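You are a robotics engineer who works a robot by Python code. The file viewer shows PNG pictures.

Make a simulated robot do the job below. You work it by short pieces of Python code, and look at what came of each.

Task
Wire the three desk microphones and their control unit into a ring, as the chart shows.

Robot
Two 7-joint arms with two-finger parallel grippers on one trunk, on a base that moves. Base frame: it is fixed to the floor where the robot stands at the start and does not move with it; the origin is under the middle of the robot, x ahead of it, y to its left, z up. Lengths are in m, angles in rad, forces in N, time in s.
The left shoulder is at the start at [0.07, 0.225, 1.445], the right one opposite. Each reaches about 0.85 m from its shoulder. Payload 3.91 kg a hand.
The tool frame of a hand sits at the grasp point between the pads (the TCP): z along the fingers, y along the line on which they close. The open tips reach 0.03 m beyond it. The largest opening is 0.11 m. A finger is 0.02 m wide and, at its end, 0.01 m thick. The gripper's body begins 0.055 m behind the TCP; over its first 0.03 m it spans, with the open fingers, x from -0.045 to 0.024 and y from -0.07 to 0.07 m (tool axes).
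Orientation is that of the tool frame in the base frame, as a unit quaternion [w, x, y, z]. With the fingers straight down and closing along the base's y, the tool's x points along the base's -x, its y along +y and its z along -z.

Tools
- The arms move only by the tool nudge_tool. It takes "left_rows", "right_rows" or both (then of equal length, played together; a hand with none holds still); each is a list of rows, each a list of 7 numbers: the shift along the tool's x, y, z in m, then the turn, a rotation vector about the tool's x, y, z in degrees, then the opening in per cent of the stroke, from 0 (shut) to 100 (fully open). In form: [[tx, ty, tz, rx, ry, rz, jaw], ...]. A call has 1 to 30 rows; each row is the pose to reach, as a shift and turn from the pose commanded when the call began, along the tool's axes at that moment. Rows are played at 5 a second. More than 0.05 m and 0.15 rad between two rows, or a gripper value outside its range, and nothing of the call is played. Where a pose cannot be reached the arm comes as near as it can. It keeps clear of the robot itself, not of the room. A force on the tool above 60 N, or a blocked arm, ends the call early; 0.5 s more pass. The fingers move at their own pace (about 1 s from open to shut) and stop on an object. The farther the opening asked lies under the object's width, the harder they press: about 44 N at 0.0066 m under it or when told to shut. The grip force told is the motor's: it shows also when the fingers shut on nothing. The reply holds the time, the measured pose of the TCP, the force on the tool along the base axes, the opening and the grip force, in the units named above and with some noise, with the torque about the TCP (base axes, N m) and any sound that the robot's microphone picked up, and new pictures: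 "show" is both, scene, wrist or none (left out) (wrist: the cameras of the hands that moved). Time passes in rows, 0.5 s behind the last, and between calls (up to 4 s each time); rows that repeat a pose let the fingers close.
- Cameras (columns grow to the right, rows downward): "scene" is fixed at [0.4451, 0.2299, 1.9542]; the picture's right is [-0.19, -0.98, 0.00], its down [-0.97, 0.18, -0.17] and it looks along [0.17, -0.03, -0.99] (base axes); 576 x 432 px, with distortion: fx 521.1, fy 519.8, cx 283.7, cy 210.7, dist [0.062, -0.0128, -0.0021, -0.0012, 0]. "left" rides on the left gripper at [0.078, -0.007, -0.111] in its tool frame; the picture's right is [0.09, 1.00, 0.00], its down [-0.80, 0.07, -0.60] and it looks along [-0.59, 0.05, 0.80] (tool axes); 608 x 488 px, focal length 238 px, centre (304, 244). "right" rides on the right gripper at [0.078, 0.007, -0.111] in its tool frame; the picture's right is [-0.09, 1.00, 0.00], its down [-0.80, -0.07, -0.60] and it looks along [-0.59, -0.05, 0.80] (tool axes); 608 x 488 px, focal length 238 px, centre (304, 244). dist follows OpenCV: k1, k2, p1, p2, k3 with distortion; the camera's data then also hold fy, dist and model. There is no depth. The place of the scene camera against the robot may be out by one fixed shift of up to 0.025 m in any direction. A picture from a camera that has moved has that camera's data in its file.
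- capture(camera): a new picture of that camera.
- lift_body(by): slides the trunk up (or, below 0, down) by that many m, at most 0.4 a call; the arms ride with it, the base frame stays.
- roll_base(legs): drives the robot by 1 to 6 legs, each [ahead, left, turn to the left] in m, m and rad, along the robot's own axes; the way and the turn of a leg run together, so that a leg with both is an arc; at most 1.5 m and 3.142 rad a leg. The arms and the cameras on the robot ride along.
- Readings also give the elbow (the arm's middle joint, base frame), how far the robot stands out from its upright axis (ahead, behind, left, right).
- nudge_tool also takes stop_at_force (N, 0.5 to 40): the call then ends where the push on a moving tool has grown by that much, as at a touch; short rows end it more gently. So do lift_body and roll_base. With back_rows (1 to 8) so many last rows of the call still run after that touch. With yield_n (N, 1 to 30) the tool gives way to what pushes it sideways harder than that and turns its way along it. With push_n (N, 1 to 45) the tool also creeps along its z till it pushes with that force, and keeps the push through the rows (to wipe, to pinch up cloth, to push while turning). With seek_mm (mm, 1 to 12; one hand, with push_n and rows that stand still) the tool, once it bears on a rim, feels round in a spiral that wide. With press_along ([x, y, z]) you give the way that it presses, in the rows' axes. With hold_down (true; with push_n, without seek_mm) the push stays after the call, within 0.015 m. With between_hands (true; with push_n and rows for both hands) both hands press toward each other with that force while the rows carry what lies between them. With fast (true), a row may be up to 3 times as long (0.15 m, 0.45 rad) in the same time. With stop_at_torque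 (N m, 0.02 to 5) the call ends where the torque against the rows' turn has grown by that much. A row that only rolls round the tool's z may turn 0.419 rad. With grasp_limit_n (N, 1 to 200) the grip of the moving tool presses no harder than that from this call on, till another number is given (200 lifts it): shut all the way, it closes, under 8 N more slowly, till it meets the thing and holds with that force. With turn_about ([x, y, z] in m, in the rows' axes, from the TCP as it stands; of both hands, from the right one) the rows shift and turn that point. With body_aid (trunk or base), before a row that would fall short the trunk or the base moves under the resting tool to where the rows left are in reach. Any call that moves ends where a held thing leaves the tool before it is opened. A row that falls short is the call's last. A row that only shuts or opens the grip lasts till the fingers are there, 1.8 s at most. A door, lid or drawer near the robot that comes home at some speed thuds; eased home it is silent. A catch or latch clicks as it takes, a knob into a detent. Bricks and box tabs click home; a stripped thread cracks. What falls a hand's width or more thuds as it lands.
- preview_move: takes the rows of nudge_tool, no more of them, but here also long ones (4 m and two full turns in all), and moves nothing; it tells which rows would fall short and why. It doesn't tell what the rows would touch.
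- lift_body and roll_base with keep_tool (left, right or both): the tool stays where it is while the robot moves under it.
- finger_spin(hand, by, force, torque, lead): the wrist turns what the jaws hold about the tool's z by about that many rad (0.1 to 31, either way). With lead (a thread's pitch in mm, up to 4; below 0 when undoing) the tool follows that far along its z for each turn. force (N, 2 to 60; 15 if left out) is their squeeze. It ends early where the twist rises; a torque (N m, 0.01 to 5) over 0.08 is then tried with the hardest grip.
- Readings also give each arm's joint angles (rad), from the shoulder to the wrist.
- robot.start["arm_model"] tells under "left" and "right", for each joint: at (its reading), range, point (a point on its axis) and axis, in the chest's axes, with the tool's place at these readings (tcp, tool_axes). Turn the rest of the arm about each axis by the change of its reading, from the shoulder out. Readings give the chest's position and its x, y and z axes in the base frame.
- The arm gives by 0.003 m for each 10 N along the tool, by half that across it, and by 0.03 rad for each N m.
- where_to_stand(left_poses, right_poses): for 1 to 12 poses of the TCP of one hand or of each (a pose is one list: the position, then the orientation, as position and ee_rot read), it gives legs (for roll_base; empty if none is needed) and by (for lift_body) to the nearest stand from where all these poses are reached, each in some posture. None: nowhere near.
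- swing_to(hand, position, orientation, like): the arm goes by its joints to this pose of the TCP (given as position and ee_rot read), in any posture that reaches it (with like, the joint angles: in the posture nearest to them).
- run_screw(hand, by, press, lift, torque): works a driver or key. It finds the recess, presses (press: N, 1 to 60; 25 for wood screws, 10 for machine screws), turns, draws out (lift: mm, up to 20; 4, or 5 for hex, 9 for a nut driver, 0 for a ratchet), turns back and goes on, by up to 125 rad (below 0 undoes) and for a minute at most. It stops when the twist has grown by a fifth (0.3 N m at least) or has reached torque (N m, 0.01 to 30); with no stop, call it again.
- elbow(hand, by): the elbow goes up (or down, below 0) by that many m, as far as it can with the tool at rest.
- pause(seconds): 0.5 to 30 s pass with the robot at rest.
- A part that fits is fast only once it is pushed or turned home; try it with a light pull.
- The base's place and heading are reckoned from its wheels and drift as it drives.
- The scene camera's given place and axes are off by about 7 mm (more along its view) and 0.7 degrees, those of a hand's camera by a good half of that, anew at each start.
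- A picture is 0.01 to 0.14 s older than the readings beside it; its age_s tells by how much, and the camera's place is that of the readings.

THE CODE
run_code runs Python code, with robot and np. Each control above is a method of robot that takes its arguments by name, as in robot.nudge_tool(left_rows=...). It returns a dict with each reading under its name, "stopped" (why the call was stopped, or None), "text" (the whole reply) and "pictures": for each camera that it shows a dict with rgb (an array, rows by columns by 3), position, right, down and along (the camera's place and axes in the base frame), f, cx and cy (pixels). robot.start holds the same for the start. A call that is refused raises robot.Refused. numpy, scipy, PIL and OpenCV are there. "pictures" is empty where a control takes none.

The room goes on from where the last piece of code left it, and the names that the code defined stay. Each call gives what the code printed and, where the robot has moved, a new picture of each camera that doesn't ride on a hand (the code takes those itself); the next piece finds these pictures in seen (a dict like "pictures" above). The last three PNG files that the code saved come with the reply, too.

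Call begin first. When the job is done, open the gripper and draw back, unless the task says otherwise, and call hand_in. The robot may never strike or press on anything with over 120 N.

Request:
begin()

```text
The code runs in /workdir/runs/start0.
clock: 0.0
left_position: [0.4976, 0.3039, 1.1062]
left_ee_rot: [-0.001, 0.0, 1.0, 0.0]
left_contact_force: [-0.5, -0.1, 0.7]
left_torque: [-0.02, 0.02, -0.02]
left_grip_width: 0.1103
left_gripper_force: 0.0
left_joint angles: [1.361, 0.955, -1.506, 1.56, -1.461, -0.12, 2.166]
left_elbow: [0.2557, 0.4577, 1.408]
right_position: [0.4013, -0.4175, 1.029]
right_ee_rot: [-0.001, 0.0, 1.0, 0.0]
right_contact_force: [0.5, -0.6, -0.5]
right_torque: [0.04, -0.04, -0.01]
right_grip_width: 0.1099
right_gripper_force: 0.1
right_joint angles: [-0.012, 0.11, 0.389, 1.794, 0.408, -1.843, -0.785]
right_elbow: [0.0842, -0.2639, 1.147]
trunk travel left (down, up): [-0.94, 0.0]
robot x, y, heading: [-0.0004, -0.001, -0.005]
stands out: [0.559, 0.265, 0.527, 0.488]
chest position: [0.0049, 0.0006, 1.4431]
chest axes: [[1.0, 0.0, -0.0035], [0.0, 1.0, -0.0003], [0.0035, 0.0003, 1.0]]
at 0 s; pictures: scene
```

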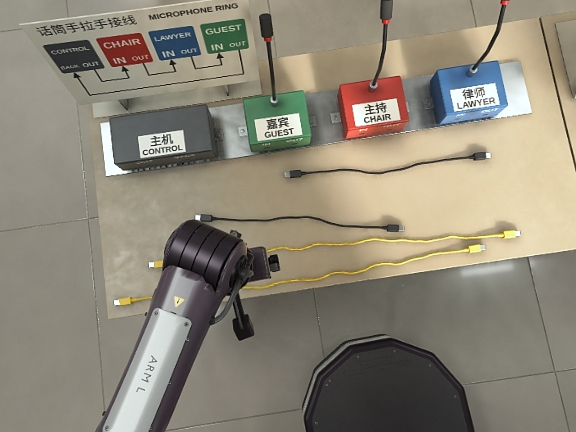

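```python
import json, os
from PIL import Image
print({k:v for k,v in robot.start.items() if k not in('pictures','text')})
print(robot.start['pictures'].keys())
def save(rgb,name,scale=1,crop=None):
    im=Image.fromarray(np.asarray(rgb).astype('uint8'))
    if crop: im=im.crop(crop)
    if scale!=1: im=im.resize((int(im.width*scale),int(im.height*scale)),Image.LANCZOS)
    im.save(name)
s=robot.start['pictures']['scene']
print({k:v for k,v in s.items() if k!='rgb'})
save(s['rgb'],'s.png',2.5)
l=robot.capture(camera='left'); r=robot.capture(camera='right')
print(l['text']); print({k:v for k,v in l['pictures']['left'].items() if k!='rgb'})
save(l['pictures']['left']['rgb'],'l.png',2);save(r['pictures']['right']['rgb'],'r.png',2)
```

```text
{'stopped': None, 'clock': 0.0, 'left_position': [0.4976, 0.3039, 1.1062], 'left_ee_rot': [-0.001, 0.0, 1.0, 0.0], 'left_contact_force': [-0.5, -0.1, 0.7], 'left_torque': [-0.02, 0.02, -0.02], 'left_grip_width': 0.1103, 'left_gripper_force': 0.0, 'left_joint angles': [1.361, 0.955, -1.506, 1.56, -1.461, -0.12, 2.166], 'left_elbow': [0.2557, 0.4577, 1.408], 'right_position': [0.4013, -0.4175, 1.029], 'right_ee_rot': [-0.001, 0.0, 1.0, 0.0], 'right_contact_force': [0.5, -0.6, -0.5], 'right_torque': [0.04, -0.04, -0.01], 'right_grip_width': 0.1099, 'right_gripper_force': 0.1, 'right_joint angles': [-0.012, 0.11, 0.389, 1.794, 0.408, -1.843, -0.785], 'right_elbow': [0.0842, -0.2639, 1.147], 'trunk travel left (down, up)': [-0.94, 0.0], 'robot x, y, heading': [-0.0004, -0.001, -0.005], 'stands out': [0.559, 0.265, 0.527, 0.488], 'chest position': [0.0049, 0.0006, 1.4431], 'chest axes': [[1.0, 0.0, -0.0035], [0.0, 1.0, -0.0003], [0.0035, 0.0003, 1.0]], 'arm_model': {'left': {'at': [1.36188, 0.95452, -1.50622, 1.56067, -1.46067, -0.12025, 2.16648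], 'range': [[-1.15192, 2.96706], [-0.40143, 2.56563], [-2.56563, 2.56563], [0.03491, 2.51327], [-1.46608, 1.46608], [-2.00713, 2.00713], [-3.00197, 3.00197]], 'point': [[0.0649, 0.1546, 0.0005], [0.0649, 0.2246, 0.0005], [0.1158, 0.298, -0.0101], [0.2509, 0.4578, -0.0369], [0.4946, 0.3123, -0.0689], [0.49, 0.3048, -0.1434], [0.4903, 0.3048, -0.1984]], 'axis': [[0.0, -1.0, -0.0003], [0.2039, -0.0003, 0.979], [-0.5659, -0.8161, 0.1176], [-0.1519, -0.037, -0.9877], [-0.5576, -0.8219, 0.1166], [-0.8278, 0.5609, -0.0051], [-0.0061, 0.0, 1.0]], 'slides': [False, False, False, False, False, False, False], 'tcp': [0.4912, 0.3048, -0.3334], 'tool_axes': [[-1.0, -0.0002, -0.0061], [-0.0002, 1.0, 0.0], [0.0061, 0.0, -1.0]]}, 'right': {'at': [-0.01274, 0.10961, 0.38991, 1.79367, 0.40911, -1.84272, -0.78627], 'range': [[-1.15192, 2.96706], [-0.40143, 2.56563], [-2.56563, 2.56563], [0.03491, 2.51327], [-1.46608, 1.46608], [-2.00713, 2.00713], [-3.00197, 3.00197]], 'point': [[0.0649, -0.1554, 0.0004], [0.0649, -0.2254, 0.0004], [0.0641, -0.2353, -0.0891], [0.0806, -0.2657, -0.2972], [0.3423, -0.3677, -0.2446], [0.3932, -0.4188, -0.2242], [0.3936, -0.4188, -0.2792]], 'axis': [[0.0, -1.0, -0.0003], [-1.0, 0.0, 0.0092], [-0.0092, -0.1091, -0.994], [-0.3792, -0.9194, 0.1044], [0.1956, -0.19, -0.9621], [-0.7077, -0.7065, -0.0044], [0.006, 0.0001, -1.0]], 'slides': [False, False, False, False, False, False, False], 'tcp': [0.3944, -0.4188, -0.4142], 'tool_axes': [[-1.0, 0.0, -0.006], [0.0, 1.0, 0.0001], [0.006, 0.0001, -1.0]]}}}
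dict_keys(['scene', 'right', 'left'])
{'position': array([0.4451, 0.2299, 1.9542]), 'right': array([-0.1874, -0.9823,  0.    ]), 'down': array([-0.9682,  0.1847, -0.1687]), 'along': array([ 0.1657, -0.0316, -0.9857]), 'f': 521.1, 'cx': 283.7, 'cy': 210.7, 'fy': 519.8, 'dist': array([ 0.062 , -0.0128, -0.0021, -0.0012,  0.    ]), 'model': 'radial', 'age_s': 0.081}
taken
{'position': array([0.4213, 0.2975, 1.2191]), 'right': array([-8.750e-02,  9.962e-01,  5.000e-04]), 'down': array([0.8017, 0.0701, 0.5936]), 'along': array([ 0.5913,  0.0523, -0.8048]), 'f': 238.3, 'cx': 304.0, 'cy': 244.0, 'age_s': 0.069}
at 0 s; pictures: s.png, l.png, r.png
```

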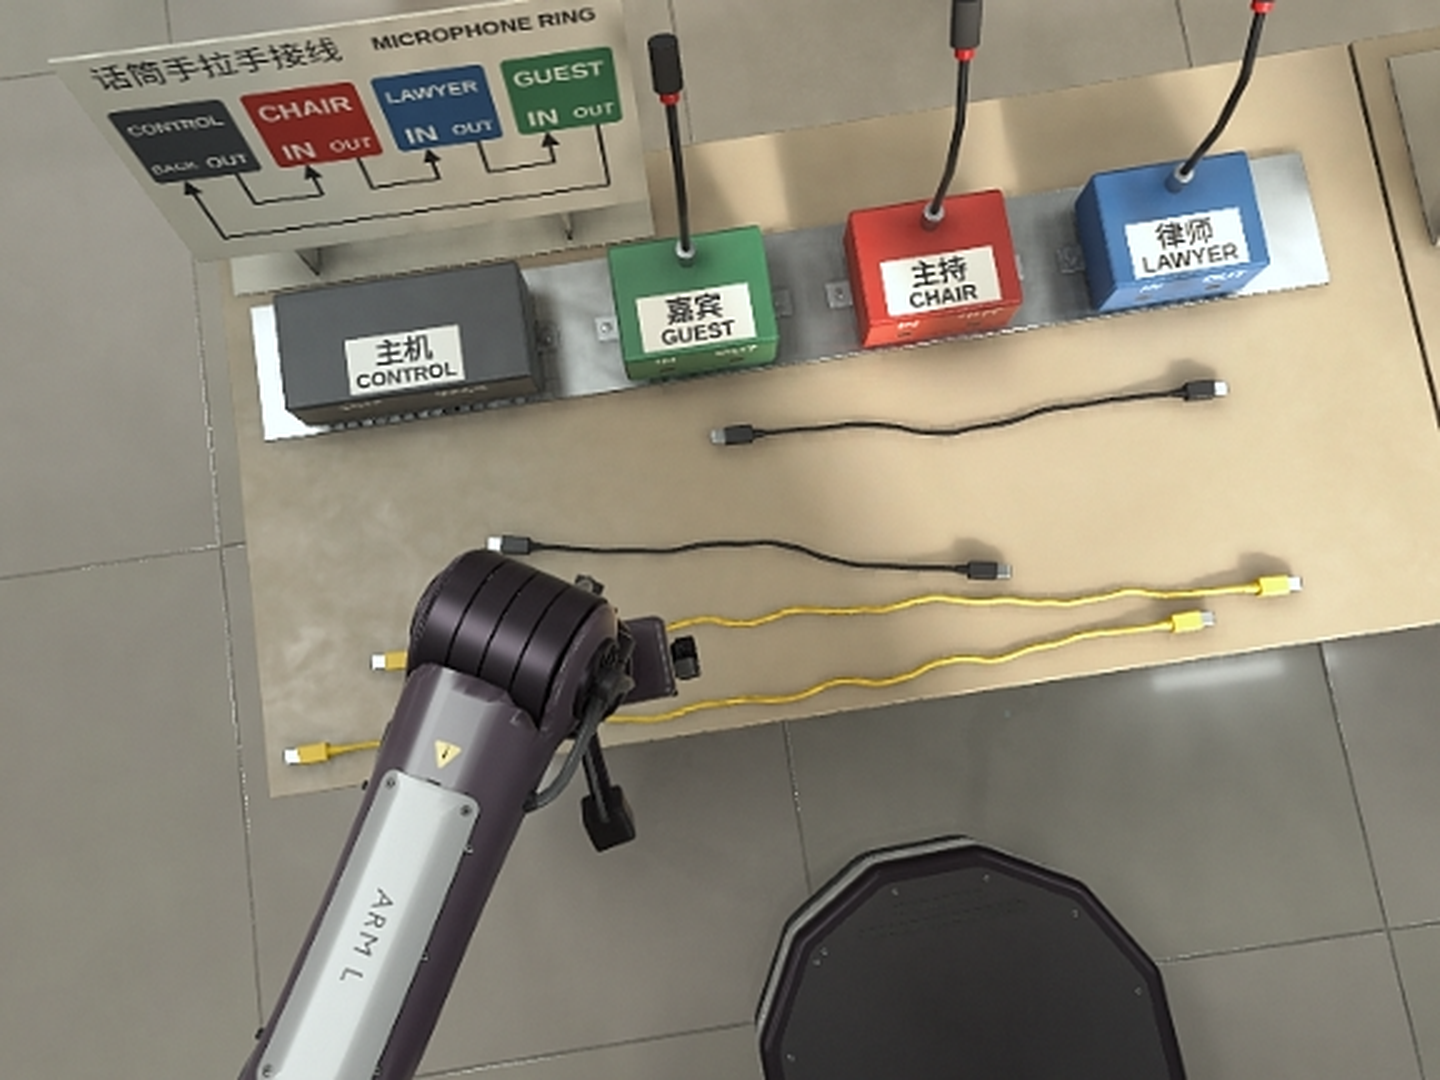

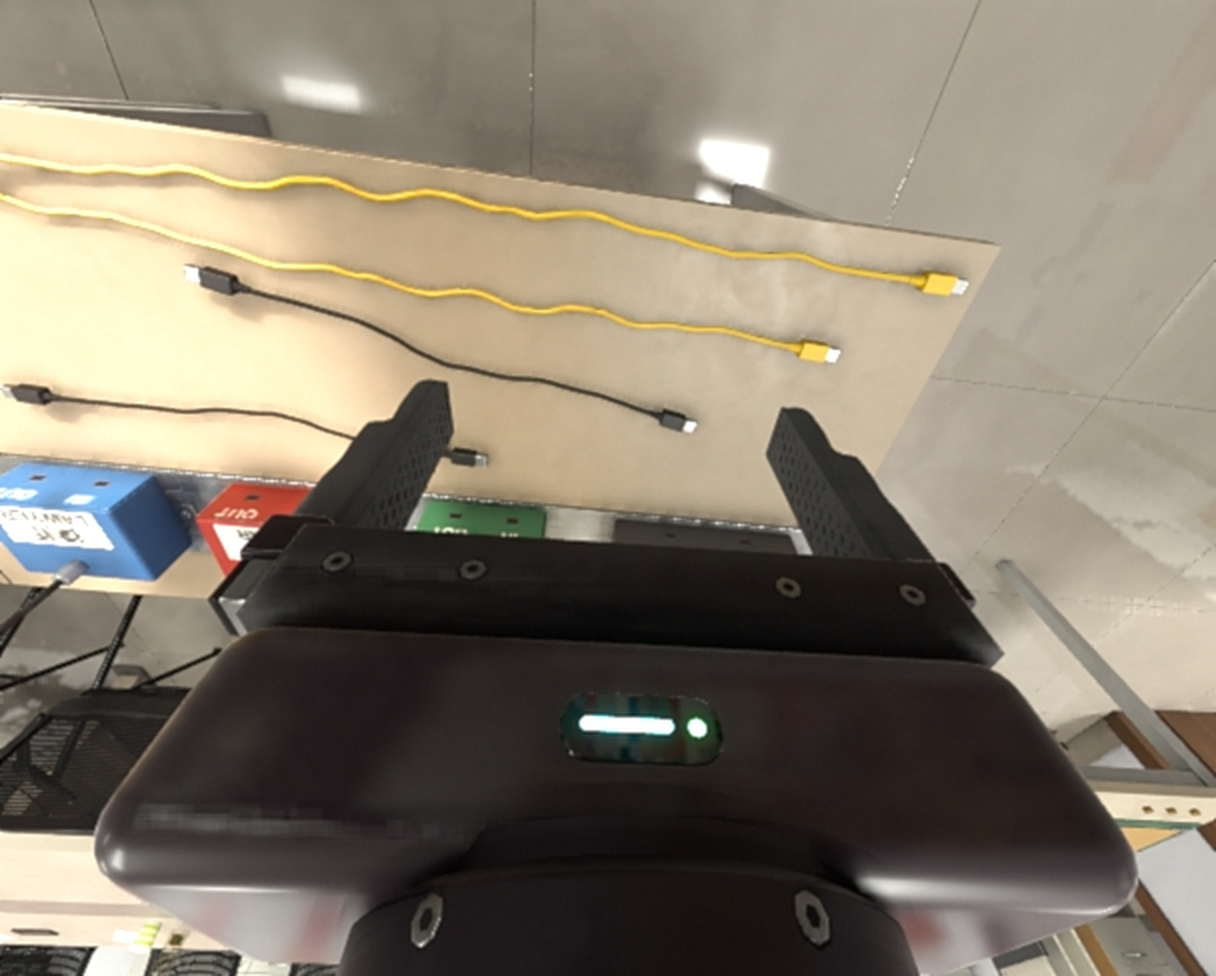

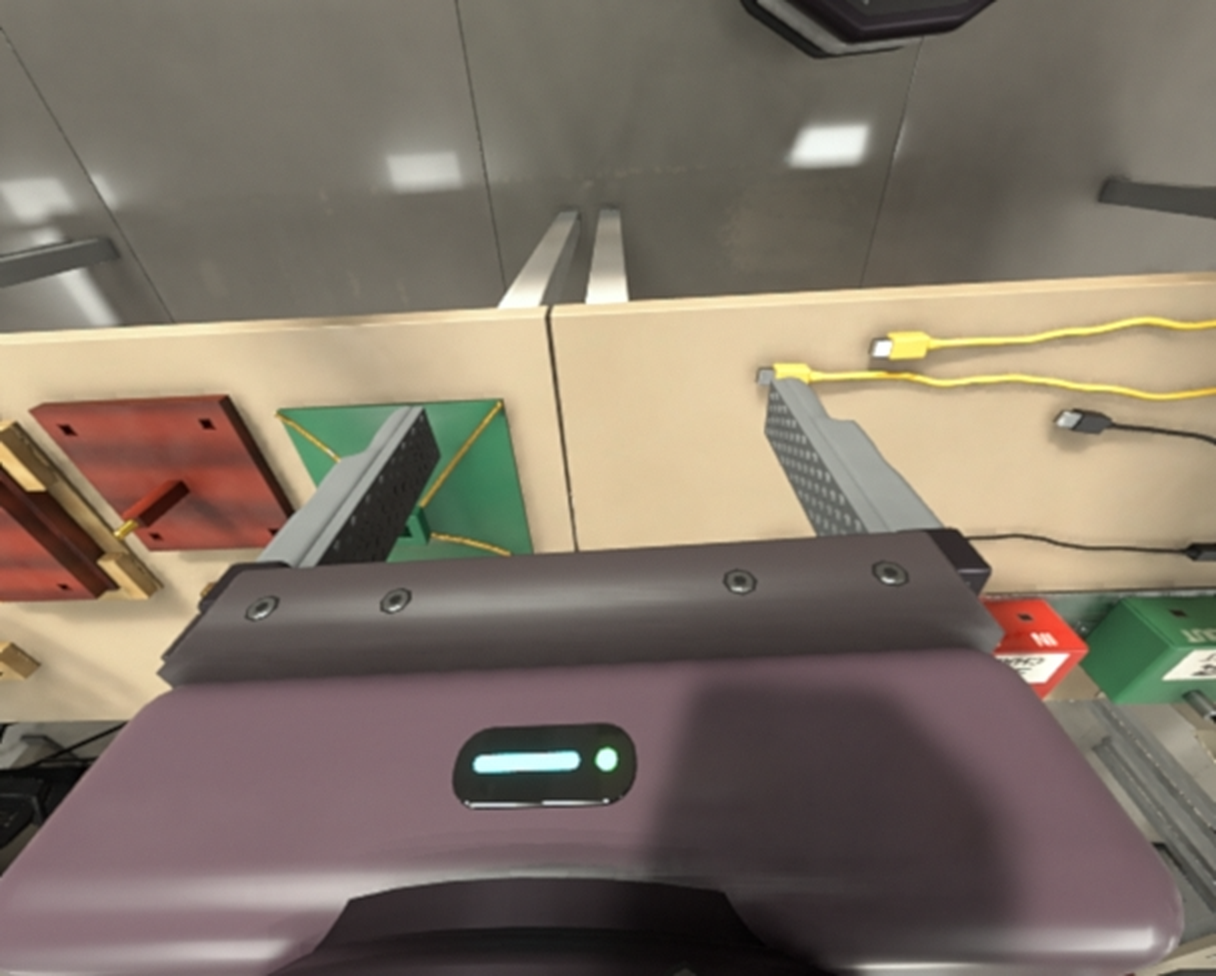

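```python
import cv2
from scipy.spatial.transform import Rotation as Rot
np.set_printoptions(precision=4,suppress=True)
def ray(p,u,v):
    if 'dist' in p and p.get('dist') is not None:
        K=np.array([[p['f'],0,p['cx']],[0,p.get('fy',p['f']),p['cy']],[0,0,1]])
        x,y=cv2.undistortPoints(np.array([[[u,v]]],float),K,np.array(p['dist']))[0,0]
    else:
        x,y=(u-p['cx'])/p['f'],(v-p['cy'])/p['f']
    d=x*np.array(p['right'])+y*np.array(p['down'])+np.array(p['along'])
    return np.array(p['position']),d/np.linalg.norm(d)
def proj(p,X):
    d=np.array(X)-p['position']
    c=np.array([d@p['right'],d@p['down'],d@p['along']])
    if 'dist' in p and p.get('dist') is not None:
        K=np.array([[p['f'],0,p['cx']],[0,p.get('fy',p['f']),p['cy']],[0,0,1]])
        return cv2.projectPoints(c[None],np.zeros(3),np.zeros(3),K,np.array(p['dist']))[0][0,0]
    return np.array([p['cx']+p['f']*c[0]/c[2],p['cy']+p['f']*c[1]/c[2]])
def onz(p,u,v,z):
    o,d=ray(p,u,v); return o+d*(z-o[2])/d[2]
def tri(obs):
    A=np.zeros((3,3));b=np.zeros(3);rs=[]
    for p,u,v in obs:
        o,d=ray(p,u,v);M=np.eye(3)-np.outer(d,d);A+=M;b+=M@o;rs.append((o,M))
    X=np.linalg.solve(A,b)
    return X,[float(np.linalg.norm(M@(X-o))) for o,M in rs]
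L0=l['pictures']['left'];R0=r['pictures']['right'];S0=s
print(tri([(S0,312/2.5,752/2.5),(L0,937/2,284/2)]))
print(tri([(S0,515/2.5,545/2.5),(L0,673/2,420/2)]))
print(tri([(S0,983/2.5,570/2.5),(L0,217/2,280/2),(R0,1090/2,421/2)]))
print(tri([(S0,1186/2.5,622/2.5),(R0,910/2,346/2)]))
print(tri([(S0,270/2.5,797/2.5),(L0,1000/2,244/2)]))
for n,(u,v) in dict(b1l=(738,435),b1r=(1199,390),b2l=(515,545),b2r=(983,570),y1l=(398,660),y1r=(1273,585),y2l=(312,752),y2r=(1186,622),railL=(264,441),railR=(1330,283),corner=(270,797),edge=(1440,622)).items():
    print(n,onz(S0,u/2.5,v/2.5,0.85))
save(S0['rgb'],'s.png',5,(90,80,320,190));save(S0['rgb'],'s2.png',5,(310,40,540,170))
```

```text
(array([0.5003, 0.5665, 0.8143]), [0.007616409718462651, 0.007616409718462978])
(array([0.6594, 0.3794, 0.7669]), [0.0088412387412038, 0.008841238741203796])
(array([ 0.551 , -0.0339,  0.7861]), [0.009921697671695779, 0.006329744609545388, 0.005293031663907091])
(array([ 0.4713, -0.2035,  0.7955]), [0.005380208428534241, 0.005380208428534298])
(array([0.4695, 0.6076, 0.806 ]), [0.007727896165278769, 0.0077278961652786715])
b1l [0.7058 0.1547 0.85  ]
b1r [ 0.6693 -0.2459  0.85  ]
b2l [0.6462 0.3609 0.85  ]
b2r [ 0.55   -0.0279  0.85  ]
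y1l [0.5676 0.4731 0.85  ]
y1r [ 0.4918 -0.2642  0.85  ]
y2l [0.5055 0.5536 0.85  ]
y2r [ 0.4748 -0.1852  0.85  ]
railL [0.7763 0.5575 0.85  ]
railR [ 0.7414 -0.38    0.85  ]
corner [0.4759 0.5919 0.85  ]
edge [ 0.436  -0.3904  0.85  ]
at 0 s; pictures: s.png, s2.png
```

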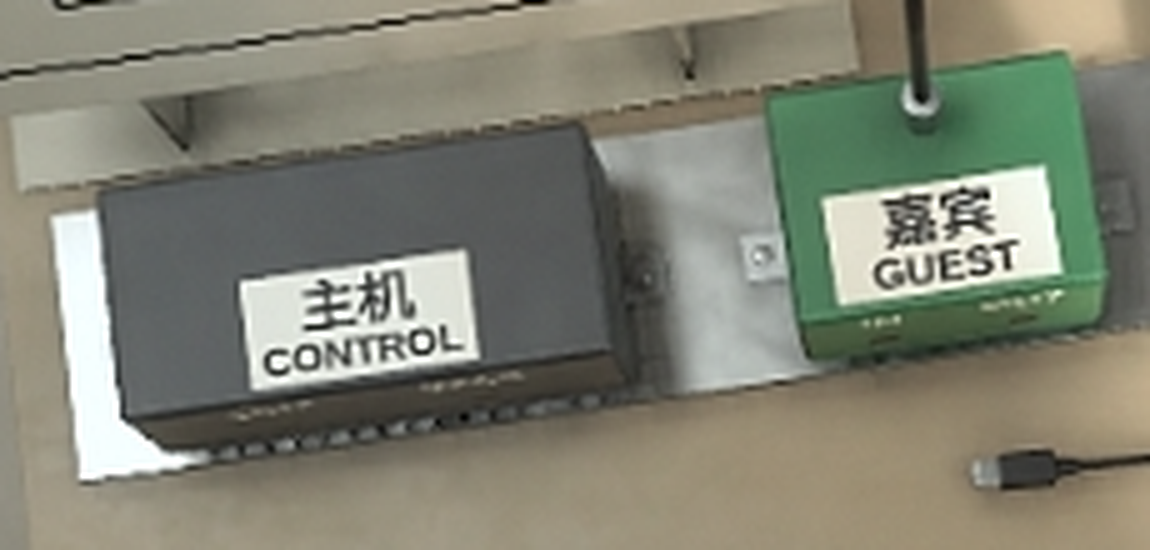

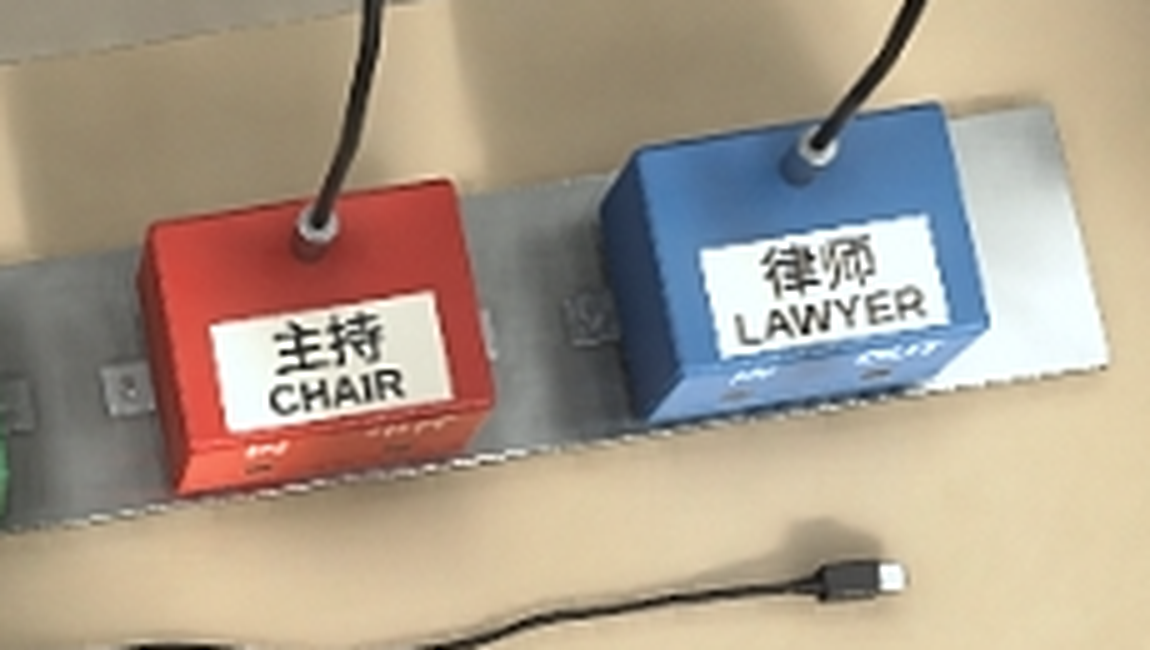

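```python
Rdown=np.diag([-1.,1,-1])
def ori(yaw=0,pitch=0,roll=0):
    return Rot.from_euler('z',yaw,degrees=True).as_matrix()@Rot.from_euler('x',roll,degrees=True).as_matrix()@Rot.from_euler('y',-pitch,degrees=True).as_matrix()@Rdown
def q2R(q): return Rot.from_quat([q[1],q[2],q[3],q[0]]).as_matrix()
def R2q(R):
    q=Rot.from_matrix(R).as_quat(); return [float(q[3]),float(q[0]),float(q[1]),float(q[2])]
ST=dict(robot.start); JAW={'left':100,'right':100}
def upd(res):
    for k,v in res.items():
        if k not in('pictures',): ST[k]=v
    return res
def pose(h): return np.array(ST[h+'_position']),q2R(ST[h+'_ee_rot'])
def ypr(R):
    e=Rot.from_matrix(R@Rdown.T).as_euler('ZXY',degrees=True); return np.array([e[0],-e[2],e[1]])
def rep(h,res=None):
    p,R=pose(h)
    print(h,'p',p,'ypr',np.round(ypr(R),1),'F',ST[h+'_contact_force'],'T',ST[h+'_torque'],'w',ST[h+'_grip_width'],'gf',ST[h+'_gripper_force'],'stop',ST.get('stopped'),'t',ST['clock'])
def mkrows(h,pos,R,jaw,step,astep):
    pc,Rc=pose(h)
    if pos is None: pos=pc
    if R is None: R=Rc
    t=Rc.T@(np.array(pos)-pc); rv=Rot.from_matrix(Rc.T@R).as_rotvec()
    n=max(1,int(np.ceil(max(np.linalg.norm(t)/step,np.linalg.norm(rv)/astep))))
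    return [[*map(float,t*i/n),*map(float,np.degrees(rv)*i/n),jaw] for i in range(1,n+1)]
def goto(h,pos=None,R=None,jaw=None,step=0.03,astep=0.1,quiet=False,check=True,**kw):
    if jaw is not None: JAW[h]=jaw
    pc,Rc=pose(h)
    if pos is None: pos=pc
    if R is None: R=Rc
    for it in range(6):
        rows=mkrows(h,pos,R,JAW[h],step,astep)
        last=len(rows)<=30
        res=upd(robot.nudge_tool(**{h+'_rows':rows[:30]},**kw))
        if res['stopped'] or last: break
    err=np.linalg.norm(pose(h)[0]-pos)
    if not quiet or res['stopped'] or err>0.004: rep(h)
    if res['stopped'] or err>0.004: print('  !!',res['text'][:300])
    return res
def cap(c):
    res=robot.capture(camera=c); return res['pictures'][c]
def pl(pos,R): return [*map(float,pos),*R2q(R)]
print(robot.where_to_stand(left_poses=[pl((0.78,0.48,0.85),ori(0,15)),pl((0.78,0.15,0.85),ori(0,15)),pl((0.5,0.57,0.82),ori(90,15)),pl((0.72,0.15,0.82),ori(90,15))],
   right_poses=[pl((0.76,-0.3,0.85),ori(0,15)),pl((0.76,0.0,0.85),ori(0,15)),pl((0.48,-0.2,0.82),ori(-90,15)),pl((0.68,-0.26,0.82),ori(-90,15))])['text'])
```

```text
legs: [[0.225, 0.075, 0.0]]
by: -0.2
at 0 s; pictures: scene
```

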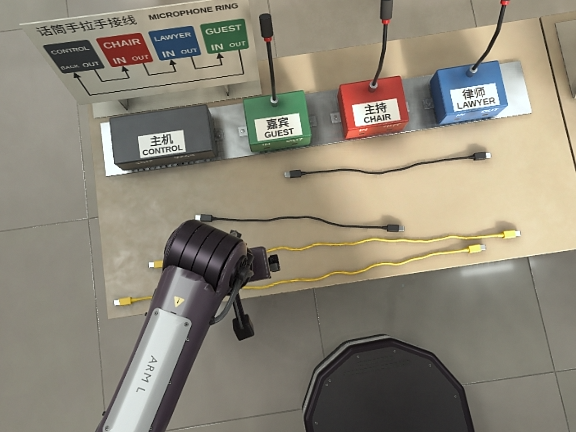

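```python
from scipy.optimize import least_squares
AM=robot.start['arm_model']
def fk(h,q,allp=False):
    m=AM[h];R=np.eye(3);t=np.zeros(3);pts=[]
    for i in range(7):
        a=np.array(m['axis'][i]);a=a/np.linalg.norm(a);p=np.array(m['point'][i])
        pts.append(R@p+t)
        Ri=Rot.from_rotvec(a*(q[i]-m['at'][i])).as_matrix()
        t=R@(p-Ri@p)+t;R=R@Ri
    P=R@np.array(m['tcp'])+t;RR=R@np.array(m['tool_axes']).T
    return (P,RR,pts) if allp else (P,RR)
def ik(h,pos,R,chest,q0=None,n=6,seed=0):
    rg=np.array(AM[h]['range']);rs=np.random.RandomState(seed);out=[]
    tp=np.array(pos)-chest;mid=rg.mean(1);half=(rg[:,1]-rg[:,0])/2
    def f(q,w):
        P,RR=fk(h,q)
        return np.r_[(P-tp)*10,Rot.from_matrix(RR@R.T).as_rotvec()*2,w*((q-mid)/half)**3]
    for k in range(n):
        x0=np.array(q0) if (q0 is not None and k==0) else mid+half*rs.uniform(-.7,.7,7)
        x0=np.clip(x0,rg[:,0]+1e-3,rg[:,1]-1e-3)
        s_=least_squares(f,x0,bounds=(rg[:,0],rg[:,1]),args=(0.03,),max_nfev=60)
        e=np.linalg.norm(f(s_.x,0)[:6]);mar=np.min(np.minimum(s_.x-rg[:,0],rg[:,1]-s_.x))
        out.append((e,mar,s_.x))
    out.sort(key=lambda o:(o[0]>0.02,-o[1] if o[0]<=0.02 else o[0]))
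    return out
import time
t0=time.time()
for ch in [(0.12,0.07,1.25),(0.18,0.07,1.25),(0.18,0.07,1.35)]:
  print(ch)
  for h,p,y in [('left',(0.78,0.48,0.85),0),('left',(0.78,0.15,0.85),0),('left',(0.5,0.57,0.82),90),('left',(0.72,0.15,0.82),90),('left',(0.55,-0.03,0.82),-90),('right',(0.76,-0.3,0.85),0),('right',(0.76,0.0,0.85),0),('right',(0.48,-0.2,0.82),-90),('right',(0.72,0.15,0.82),90)]:
    o=ik(h,p,ori(y,15),np.array(ch),q0=ST[h+'_joint angles'],n=2)[0];print(h,p,y,round(o[0],3),round(o[1],2),np.round(o[2],2))
print(time.time()-t0)
```

```text
(0.12, 0.07, 1.25)
left (0.78, 0.48, 0.85) 0 0.0 0.68 [ 0.78  0.36  0.14  0.71 -0.74 -1.21  0.4 ]
left (0.78, 0.15, 0.85) 0 0.0 0.43 [ 0.86  0.02 -0.47  0.78 -0.85 -1.2   1.2 ]
left (0.5, 0.57, 0.82) 90 0.0 0.37 [-0.1   0.26  0.37  1.72  0.41 -1.64  0.81]
left (0.72, 0.15, 0.82) 90 0.0 0.26 [ 0.72 -0.14 -0.53  0.81  0.29 -1.63  1.77]
left (0.55, -0.03, 0.82) -90 0.0 0.43 [ 1.27  0.09 -1.77  1.33 -1.03 -0.15  1.19]
right (0.76, -0.3, 0.85) 0 0.0 0.65 [ 0.65  0.29  0.19  0.95 -0.82 -1.32  0.51]
right (0.76, 0.0, 0.85) 0 0.0 0.42 [ 0.78  0.02 -0.43  0.91 -0.88 -1.28  1.23]
right (0.48, -0.2, 0.82) -90 0.0 0.21 [-0.21  0.43 -0.31  2.02  0.39 -1.8   1.58]
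right (0.72, 0.15, 0.82) 90 0.001 0.09 [ 0.9  -0.31 -0.18  0.42 -0.6  -1.22 -0.64]
(0.18, 0.07, 1.25)
left (0.78, 0.48, 0.85) 0 0.0 0.43 [ 1.24  0.89 -1.51  1.05 -1.03 -0.11  1.69]
left (0.78, 0.15, 0.85) 0 0.0 0.41 [ 0.56  0.01 -0.3   1.2  -0.81 -1.44  1.09]
left (0.5, 0.57, 0.82) 90 0.0 0.38 [-0.25  0.19  0.44  1.87  0.54 -1.63  0.65]
left (0.72, 0.15, 0.82) 90 0.0 0.23 [ 0.54 -0.03 -0.68  1.15  0.5  -1.78  1.67]
left (0.55, -0.03, 0.82) -90 0.0 0.44 [ 1.25  0.13 -1.79  1.54 -1.03 -0.26  1.33]
right (0.76, -0.3, 0.85) 0 0.0 0.51 [ 0.42  0.13  0.42  1.31 -0.77 -1.5   0.33]
right (0.76, 0.0, 0.85) 0 0.0 0.39 [ 0.48 -0.01 -0.3   1.3  -0.74 -1.49  1.03]
right (0.48, -0.2, 0.82) -90 0.0 0.24 [-0.38  0.56 -0.38  2.18  0.58 -1.76  1.56]
right (0.72, 0.15, 0.82) 90 0.001 0.33 [ 1.3  -0.07 -1.77  0.79 -1.05  0.1   0.88]
(0.18, 0.07, 1.35)
left (0.78, 0.48, 0.85) 0 0.0 0.75 [ 0.54  0.4   0.07  0.8  -0.72 -1.01  0.45]
left (0.78, 0.15, 0.85) 0 0.001 0.55 [ 0.76  0.15 -0.83  0.85 -0.83 -0.93  1.45]
left (0.5, 0.57, 0.82) 90 0.001 0.58 [-0.27  0.18  0.52  1.61 -0.21 -1.34  1.32]
left (0.72, 0.15, 0.82) 90 0.0 0.29 [ 0.53 -0.11 -0.58  0.82  0.24 -1.46  1.88]
left (0.55, -0.03, 0.82) -90 0.0 0.47 [ 0.79  0.11 -1.47  1.23 -0.99 -0.55  0.81]
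right (0.76, -0.3, 0.85) 0 0.0 0.68 [ 0.42  0.37  0.05  1.   -0.78 -1.06  0.6 ]
right (0.76, 0.0, 0.85) 0 0.0 0.54 [ 0.63  0.14 -0.71  0.99 -0.77 -1.06  1.35]
right (0.48, -0.2, 0.82) -90 0.0 0.53 [-0.38  0.37 -0.38  1.87  0.68 -1.48  1.39]
right (0.72, 0.15, 0.82) 90 0.001 0.13 [ 0.71 -0.27 -0.38  0.46 -0.58 -1.02 -0.59]
19.982172966003418
at 0 s; pictures: none, as the robot has not moved
```

```python
goto('right',(0.36,-0.33,1.17),ori(0,10))
goto('left',(0.42,0.30,1.17),ori(0,10))
res=upd(robot.roll_base(legs=[[0.18,0.06,0.0]]));print(res['text'])
res=upd(robot.lift_body(by=-0.13));print(res['text'])
```

```text
right p [ 0.39   -0.3985  1.0581] ypr [-0.   2.2 -0.1] F [-0.4, -0.2, -0.4] T [0.0, 0.01, 0.02] w 0.1099 gf 0.0 stop None t 1.9
  !! clock: 1.9
left_position: [0.4978, 0.3039, 1.1062]
left_ee_rot: [-0.001, 0.0, 1.0, -0.001]
left_contact_force: [0.1, -0.6, 0.2]
left_torque: [0.0, 0.0, 0.04]
left_grip_width: 0.1103
left_gripper_force: 0.1
left_joint angles: [1.361, 0.953, -1.506, 1.557, -1.461, -0.12, 2.164]
left_elbow: [0.2557, 0.
left p [0.4198 0.3001 1.1714] ypr [-0.1 10.1  0.1] F [0.1, 0.3, -0.4] T [-0.01, 0.02, 0.02] w 0.1103 gf 0.1 stop None t 3.2
clock: 5.4
left_position: [0.5972, 0.361, 1.1693]
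left_ee_rot: [0.085, -0.002, 0.996, 0.002]
left_contact_force: [0.0, -0.2, -0.2]
left_torque: [-0.02, 0.02, -0.01]
left_grip_width: 0.1103
left_gripper_force: 0.0
left_joint angles: [1.62, 1.276, -1.679, 2.124, -1.398, -0.154, 2.407]
left_elbow: [0.352, 0.5641, 1.4513]
right_position: [0.5712, -0.338, 1.0586]
right_ee_rot: [0.018, -0.002, 1.0, -0.001]
right_contact_force: [0.1, -0.6, 0.6]
right_torque: [0.02, -0.01, -0.01]
right_grip_width: 0.1099
right_gripper_force: 0.1
right_joint angles: [-0.072, 0.11, 0.353, 1.937, 0.45, -1.897, -0.771]
right_elbow: [0.2466, -0.2038, 1.1488]
trunk travel left (down, up): [-0.942, -0.002]
robot x, y, heading: [0.176, 0.0576, 0.006]
stands out: [0.456, 0.265, 0.577, 0.468]
chest position: [0.183, 0.0613, 1.4475]
chest axes: [[1.0, 0.0035, -0.0045], [-0.0035, 1.0, -0.0008], [0.0045, 0.0008, 1.0]]
clock: 7.5
left_position: [0.5965, 0.359, 1.0395]
left_ee_rot: [0.087, -0.002, 0.996, 0.002]
left_contact_force: [-0.4, -0.1, -0.1]
left_torque: [0.0, -0.03, -0.01]
left_grip_width: 0.1103
left_gripper_force: 0.1
left_joint angles: [1.621, 1.276, -1.679, 2.126, -1.396, -0.154, 2.409]
left_elbow: [0.3484, 0.5695, 1.3216]
right_position: [0.5688, -0.338, 0.9312]
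right_ee_rot: [0.02, -0.001, 1.0, -0.001]
right_contact_force: [0.1, 0.1, -0.3]
right_torque: [-0.02, 0.0, 0.02]
right_grip_width: 0.1099
right_gripper_force: 0.1
right_joint angles: [-0.072, 0.11, 0.353, 1.939, 0.45, -1.899, -0.771]
right_elbow: [0.2442, -0.2064, 1.018]
trunk travel left (down, up): [-0.812, 0.128]
robot x, y, heading: [0.176, 0.0575, 0.006]
stands out: [0.454, 0.265, 0.576, 0.469]
chest position: [0.1804, 0.059, 1.3177]
chest axes: [[1.0, 0.0035, -0.0027], [-0.0035, 1.0, -0.0004], [0.0027, 0.0004, 1.0]]
at 8 s; pictures: scene
```

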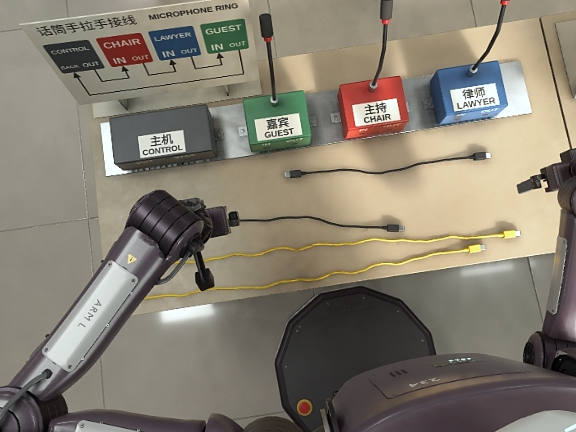

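```python
class Short(Exception): pass
def extra(res):
    keys=set(res.keys())
    return [ln for ln in res['text'].split('\n') if ln.split(':')[0] not in keys]
def goto(h,pos=None,R=None,jaw=None,step=0.03,astep=0.1,quiet=False,check=True,**kw):
    if jaw is not None: JAW[h]=jaw
    pc,Rc=pose(h)
    if pos is None: pos=pc
    if R is None: R=Rc
    for it in range(6):
        rows=mkrows(h,pos,R,JAW[h],step,astep)
        last=len(rows)<=30
        res=upd(robot.nudge_tool(**{h+'_rows':rows[:30]},**kw))
        if res['stopped'] or last: break
    err=np.linalg.norm(pose(h)[0]-pos); ae=np.degrees(Rot.from_matrix(pose(h)[1].T@R).magnitude())
    bad=res['stopped'] or err>0.005 or ae>2.5
    if not quiet or bad: rep(h)
    ex=extra(res)
    if ex: print('  >>',ex)
    if bad and check: raise Short(f"{res['stopped']} err {err:.4f} ang {ae:.1f} q {ST[h+'_joint angles']}")
    return res
res=upd(robot.elbow(hand='right',by=0.2));print(extra(res),ST['right_joint angles'],ST['right_elbow']);rep('right')
goto('right',(0.60,-0.25,1.0),ori(0,25));print(ST['right_joint angles'])
goto('left',(0.63,0.36,0.98),ori(0,25));print(ST['left_joint angles'])
def show(p,name,scale=2,crop=None,flip=True):
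    im=Image.fromarray(np.asarray(p['rgb']).astype('uint8'))
    if crop: im=im.crop(crop)
    im=im.resize((int(im.width*scale),int(im.height*scale)),Image.BICUBIC)
    if flip: im=im.rotate(180)
    im.save(name)
L1=cap('left');R1=cap('right');show(L1,'l.png',flip=False);show(R1,'r.png',flip=False)
```

```text
[] [-0.079, 0.333, 0.133, 1.881, 1.004, -1.983, -1.063] [0.2449, -0.2674, 1.0308]
right p [ 0.5689 -0.3375  0.9295] ypr [ 0.1  2.2 -0.1] F [0.4, 0.4, 0.9] T [-0.03, 0.03, 0.02] w 0.1099 gf 0.1 stop None t 8.6
right p [ 0.5967 -0.2486  0.9973] ypr [ 0.1 25.1 -0. ] F [1.0, -0.8, 0.4] T [-0.01, -0.01, -0.04] w 0.1099 gf 0.1 stop None t 10.0
[-0.138, 0.192, -0.017, 2.229, 1.147, -1.737, -1.019]
left p [0.6299 0.359  0.9806] ypr [-0.2 24.8 -0.2] F [0.8, -0.9, 0.5] T [0.01, 0.03, 0.01] w 0.1103 gf 0.0 stop None t 11.2
[1.431, 1.333, -1.763, 2.112, -0.944, -0.475, 2.199]
at 11 s; pictures: scene, l.png, r.png
```

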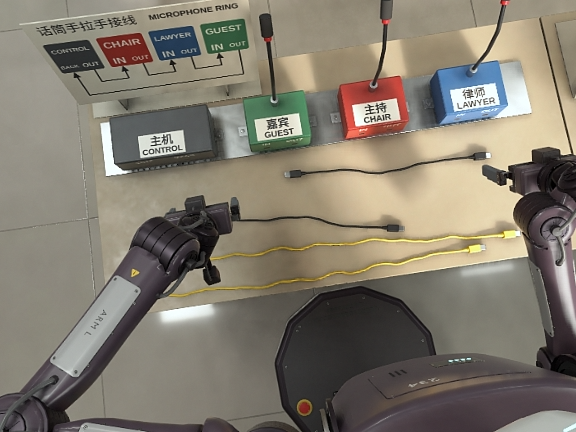

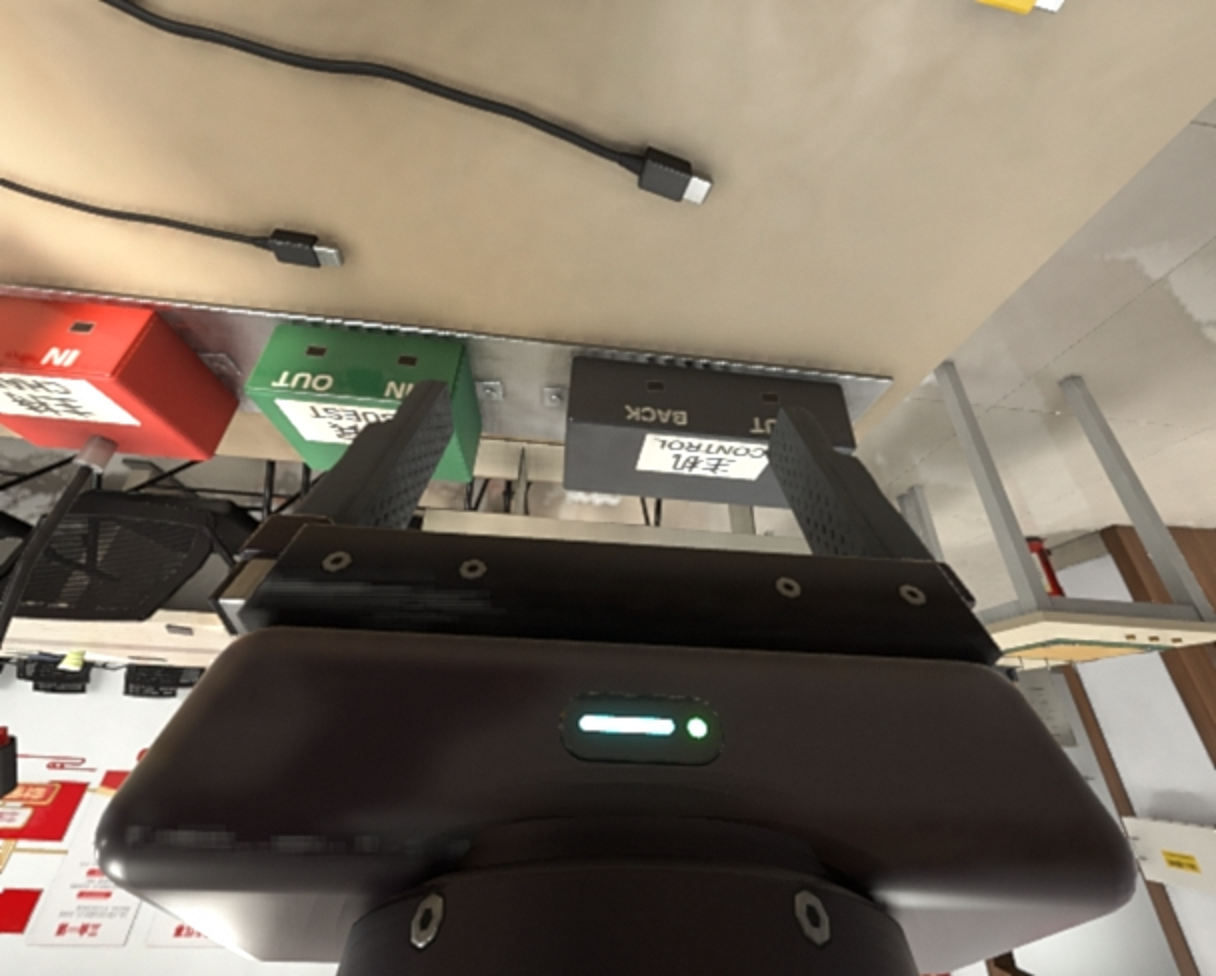

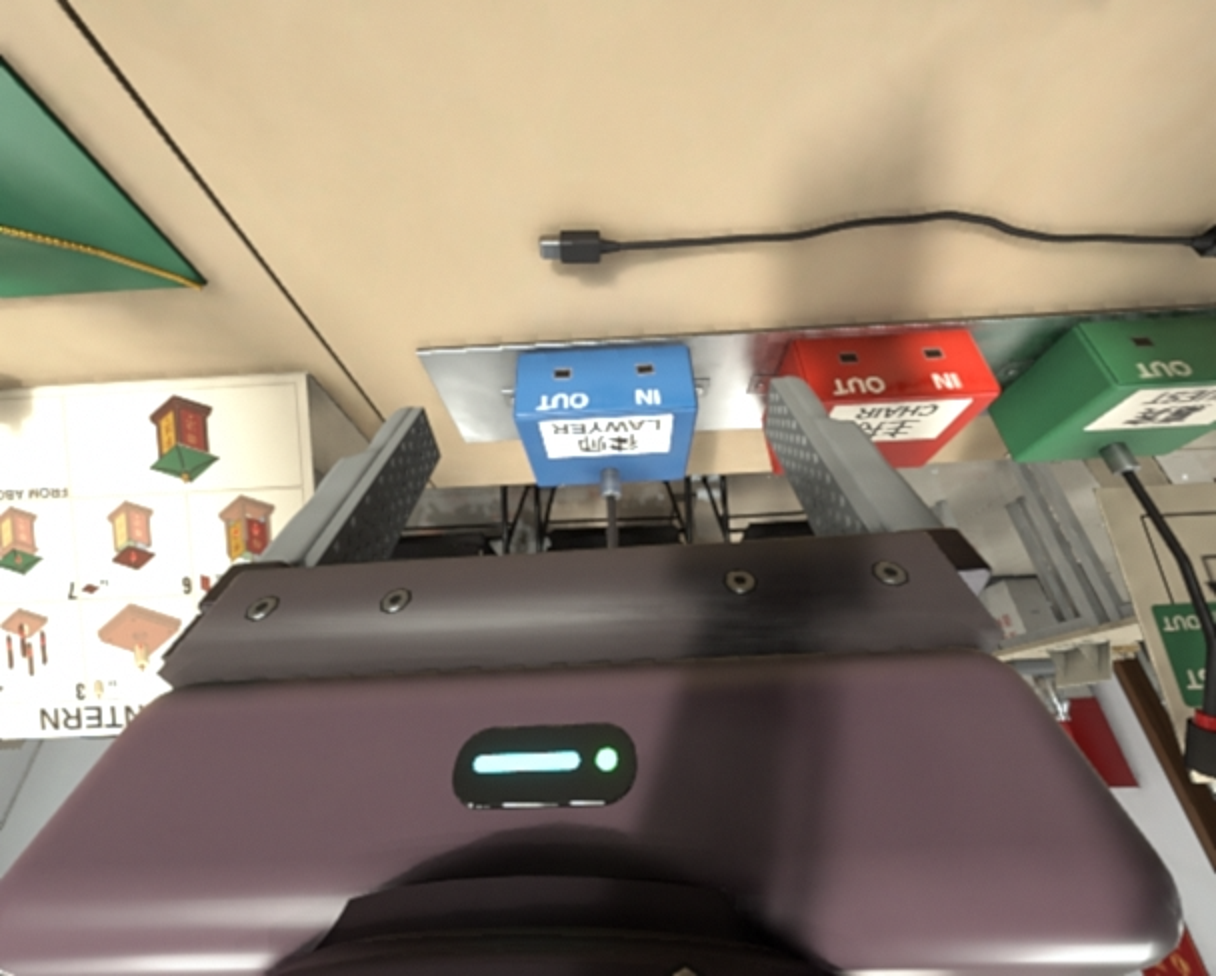

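```python
print('G_OUT',tri([(L1,316/2,351/2),(R1,1142/2,342/2)]))
print('C_IN',tri([(L1,82/2,327/2),(R1,933/2,353/2)]))
print('b1l',tri([(L1,295/2,247/2),(R1,1222/2,243/2)]))
print('L_OUT',tri([(L0,38/2,478/2),(R1,562/2,373/2)]))
print('L_IN',tri([(L0,100/2,483/2),(R1,645/2,369/2)]))
print('b2l',tri([(L0,673/2,420/2),(L1,665/2,174/2)]))
print('b1r',tri([(L0,32/2,393/2),(R1,580/2,246/2)]))
print('ctl back',tri([(L0,670/2,536/2),(L1,655/2,386/2)]))
print('ctl out',tri([(L0,745/2,542/2),(L1,770/2,398/2)]))
```

```text
G_OUT (array([0.7793, 0.1553, 0.8092]), [0.000529517510518736, 0.0005295175105186988])
C_IN (array([ 0.7761, -0.0014,  0.8071]), [0.0003551494381922424, 0.00035514943819233726])
b1l (array([0.7147, 0.1638, 0.785 ]), [0.0004674684199166985, 0.00046746841991666016])
L_OUT (array([ 0.7728, -0.2918,  0.7974]), [0.0009853671140632263, 0.000985367114063358])
L_IN (array([ 0.7717, -0.2248,  0.8008]), [0.001440477867711766, 0.0014404778677117739])
b2l (array([0.6334, 0.3785, 0.8149]), [0.0006936803080011135, 0.0006936803080011922])
b1r (array([ 0.6809, -0.2652,  0.7734]), [0.00028213450968065675, 0.0002821345096809846])
ctl back (array([0.7777, 0.3986, 0.8165]), [0.0010628881222054954, 0.0010628881222055808])
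ctl out (array([0.7837, 0.487 , 0.8127]), [0.0014967638452558854, 0.0014967638452559615])
at 11 s; pictures: none, as the robot has not moved
```

```python
def capavg(c,n=3):
    ps=[cap(c) for _ in range(n)]
    p=dict(ps[-1]);p['rgb']=np.mean([q['rgb'].astype(float) for q in ps],0)
    for k in('position','right','down','along'): p[k]=np.mean([q[k] for q in ps],0)
    if c!='scene': p['tcp']=pose(c)
    p['cam']=c
    return p
V={'left':[L1],'right':[R1]};L1['tcp']=pose('left');R1['tcp']=pose('right')
goto('left',(0.72,0.44,0.875),ori(0,30));V['left'].append(capavg('left'));print(ST['left_joint angles'])
goto('right',(0.72,-0.255,0.875),ori(0,30));V['right'].append(capavg('right'));print(ST['right_joint angles'])
show(V['left'][-1],'l.png',4,(154,90,454,280));show(V['right'][-1],'r.png',4,(154,90,454,280))
```

```text
left p [0.7217 0.4414 0.876 ] ypr [ 0.3 30.3  0.3] F [-0.1, 0.1, -0.1] T [-0.05, 0.0, 0.0] w 0.1103 gf 0.1 stop None t 13.5
[1.274, 1.15, -1.904, 1.573, -0.459, -0.312, 1.866]
right p [ 0.6465 -0.2525  0.9531] ypr [ 0.3 26.9 -0.2] F [-0.5, -0.4, 0.5] T [0.01, -0.01, 0.02] w 0.1099 gf 0.0 stop None t 14.6
Traceback (most recent call last):
  File "code8", line 11, in <module>
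    goto('right',(0.72,-0.255,0.875),ori(0,30));V['right'].append(capavg('right'));print(ST['right_joint angles'])
    ~~~~^^^^^^^^^^^^^^^^^^^^^^^^^^^^^^^^^^^^^^^
  File "code6", line 21, in goto
    if bad and check: raise Short(f"{res['stopped']} err {err:.4f} ang {ae:.1f} q {ST[h+'_joint angles']}")
                      ^^^^^^^^^^^^^^^^^^^^^^^^^^^^^^^^^^^^^^^^^^^^^^^^^^^^^^^^^^^^^^^^^^^^^^^^^^^^^^^^^^^^^
Short: None err 0.1073 ang 3.1 q [0.031, -0.161, 0.169, 1.997, 1.103, -1.489, -1.328]
at 15 s; pictures: scene
```

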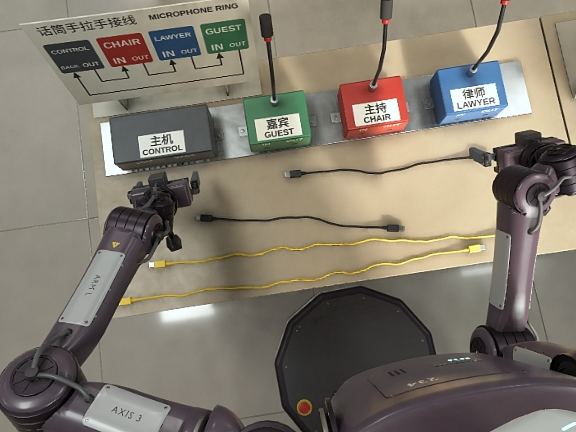

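```python
print(ST['text'])
print(robot.preview_move(right_rows=mkrows('right',(0.72,-0.255,0.875),ori(0,30),100,0.03,0.1))['text'])
show(V['left'][-1],'l.png',4,(154,90,454,280))
```

```text
clock: 14.6
left_position: [0.7212, 0.4412, 0.8765]
left_ee_rot: [0.261, -0.002, 0.965, 0.003]
left_contact_force: [-0.4, 0.2, -0.6]
left_torque: [0.01, 0.01, 0.0]
left_grip_width: 0.1103
left_gripper_force: 0.1
left_joint angles: [1.276, 1.152, -1.904, 1.576, -0.459, -0.314, 1.866]
left_elbow: [0.3724, 0.5482, 1.27]
right_position: [0.6465, -0.2525, 0.9531]
right_ee_rot: [0.233, -0.003, 0.973, -0.001]
right_contact_force: [-0.5, -0.4, 0.5]
right_torque: [0.01, -0.01, 0.02]
right_grip_width: 0.1099
right_gripper_force: 0.0
right_joint angles: [0.031, -0.161, 0.169, 1.997, 1.103, -1.489, -1.328]
right_elbow: [0.2759, -0.1187, 1.0225]
right hand out of reach, approached as far as the arm can: row 3 (row 3: the arm would meet the robot's body; short by 0.019 m and 0.017 rad)
right joints allow a turn about the tool's z of: [4.538, 0.0]
trunk travel left (down, up): [-0.812, 0.128]
robot x, y, heading: [0.176, 0.0575, 0.006]
stands out: [0.57, 0.265, 0.561, 0.383]
chest position: [0.1806, 0.0606, 1.3176]
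chest axes: [[1.0, 0.0034, -0.003], [-0.0034, 1.0, -0.001], [0.003, 0.001, 1.0]]
right hand would fall short: row 1, 2, 3, 4 (row 1: the arm would meet the robot's body; short by 0.027 m and 0.017 rad; another posture of the arm reaches the last pose; with body_aid the robot looks for a place from which the rows are in reach)
at 15 s; pictures: scene, l.png
```

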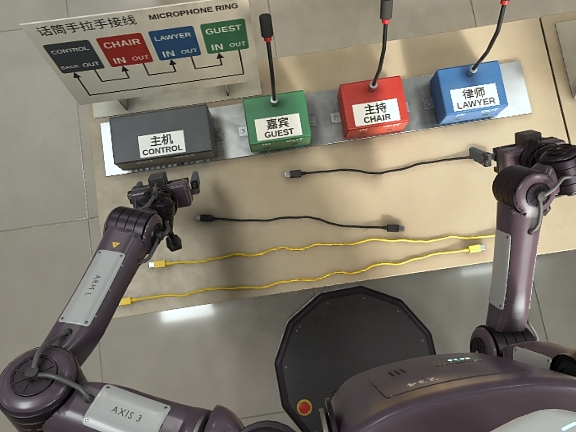

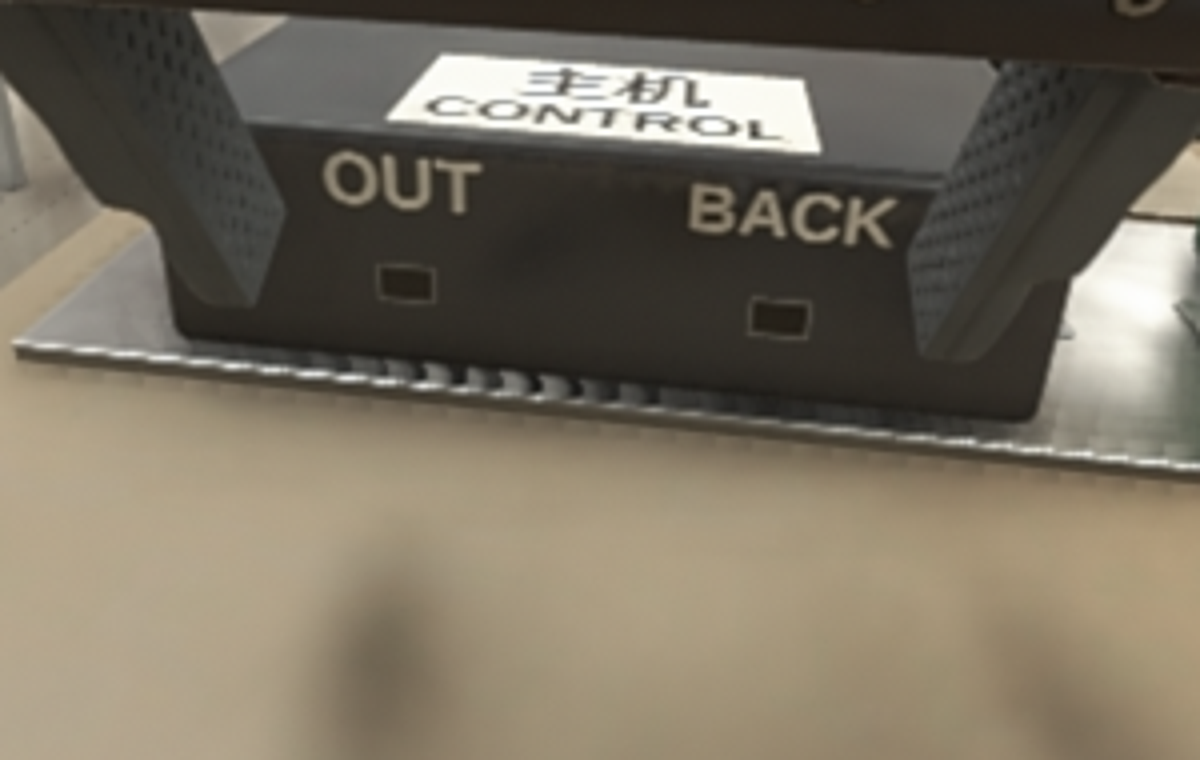

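```python
STD=set(k for k in robot.start.keys())|{'text','pictures','stopped'}
def extra(res):
    return [ln for ln in res['text'].split('\n') if ln.split(':')[0] not in STD and 'joints allow' not in ln]
def upd(res):
    for k,v in res.items():
        if k not in('pictures',): ST[k]=v
    return res
goto('right',(0.60,-0.27,1.0),ori(0,25))
res=upd(robot.swing_to(hand='right',position=[0.58,-0.27,1.02],orientation=R2q(ori(0,25)),like=[0.9,0.9,-1.3,2.1,-0.7,-0.8,1.7]))
rep('right');print(extra(res),ST['right_joint angles'],ST['right_elbow'])
```

```text
right p [ 0.601  -0.2713  0.9997] ypr [-0.4 25.3  0.3] F [0.4, 0.1, 0.8] T [-0.02, 0.0, 0.0] w 0.1099 gf 0.0 stop None t 15.6
right p [ 0.5782 -0.2704  1.0213] ypr [-0.2 25.  -0.1] F [-0.1, -0.2, -0.2] T [0.01, -0.04, -0.04] w 0.1099 gf 0.1 stop None t 20.3
[] [0.476, 1.614, -0.716, 2.313, -1.009, -0.407, 2.183] [0.2611, -0.4666, 1.325]
at 20 s; pictures: scene
```

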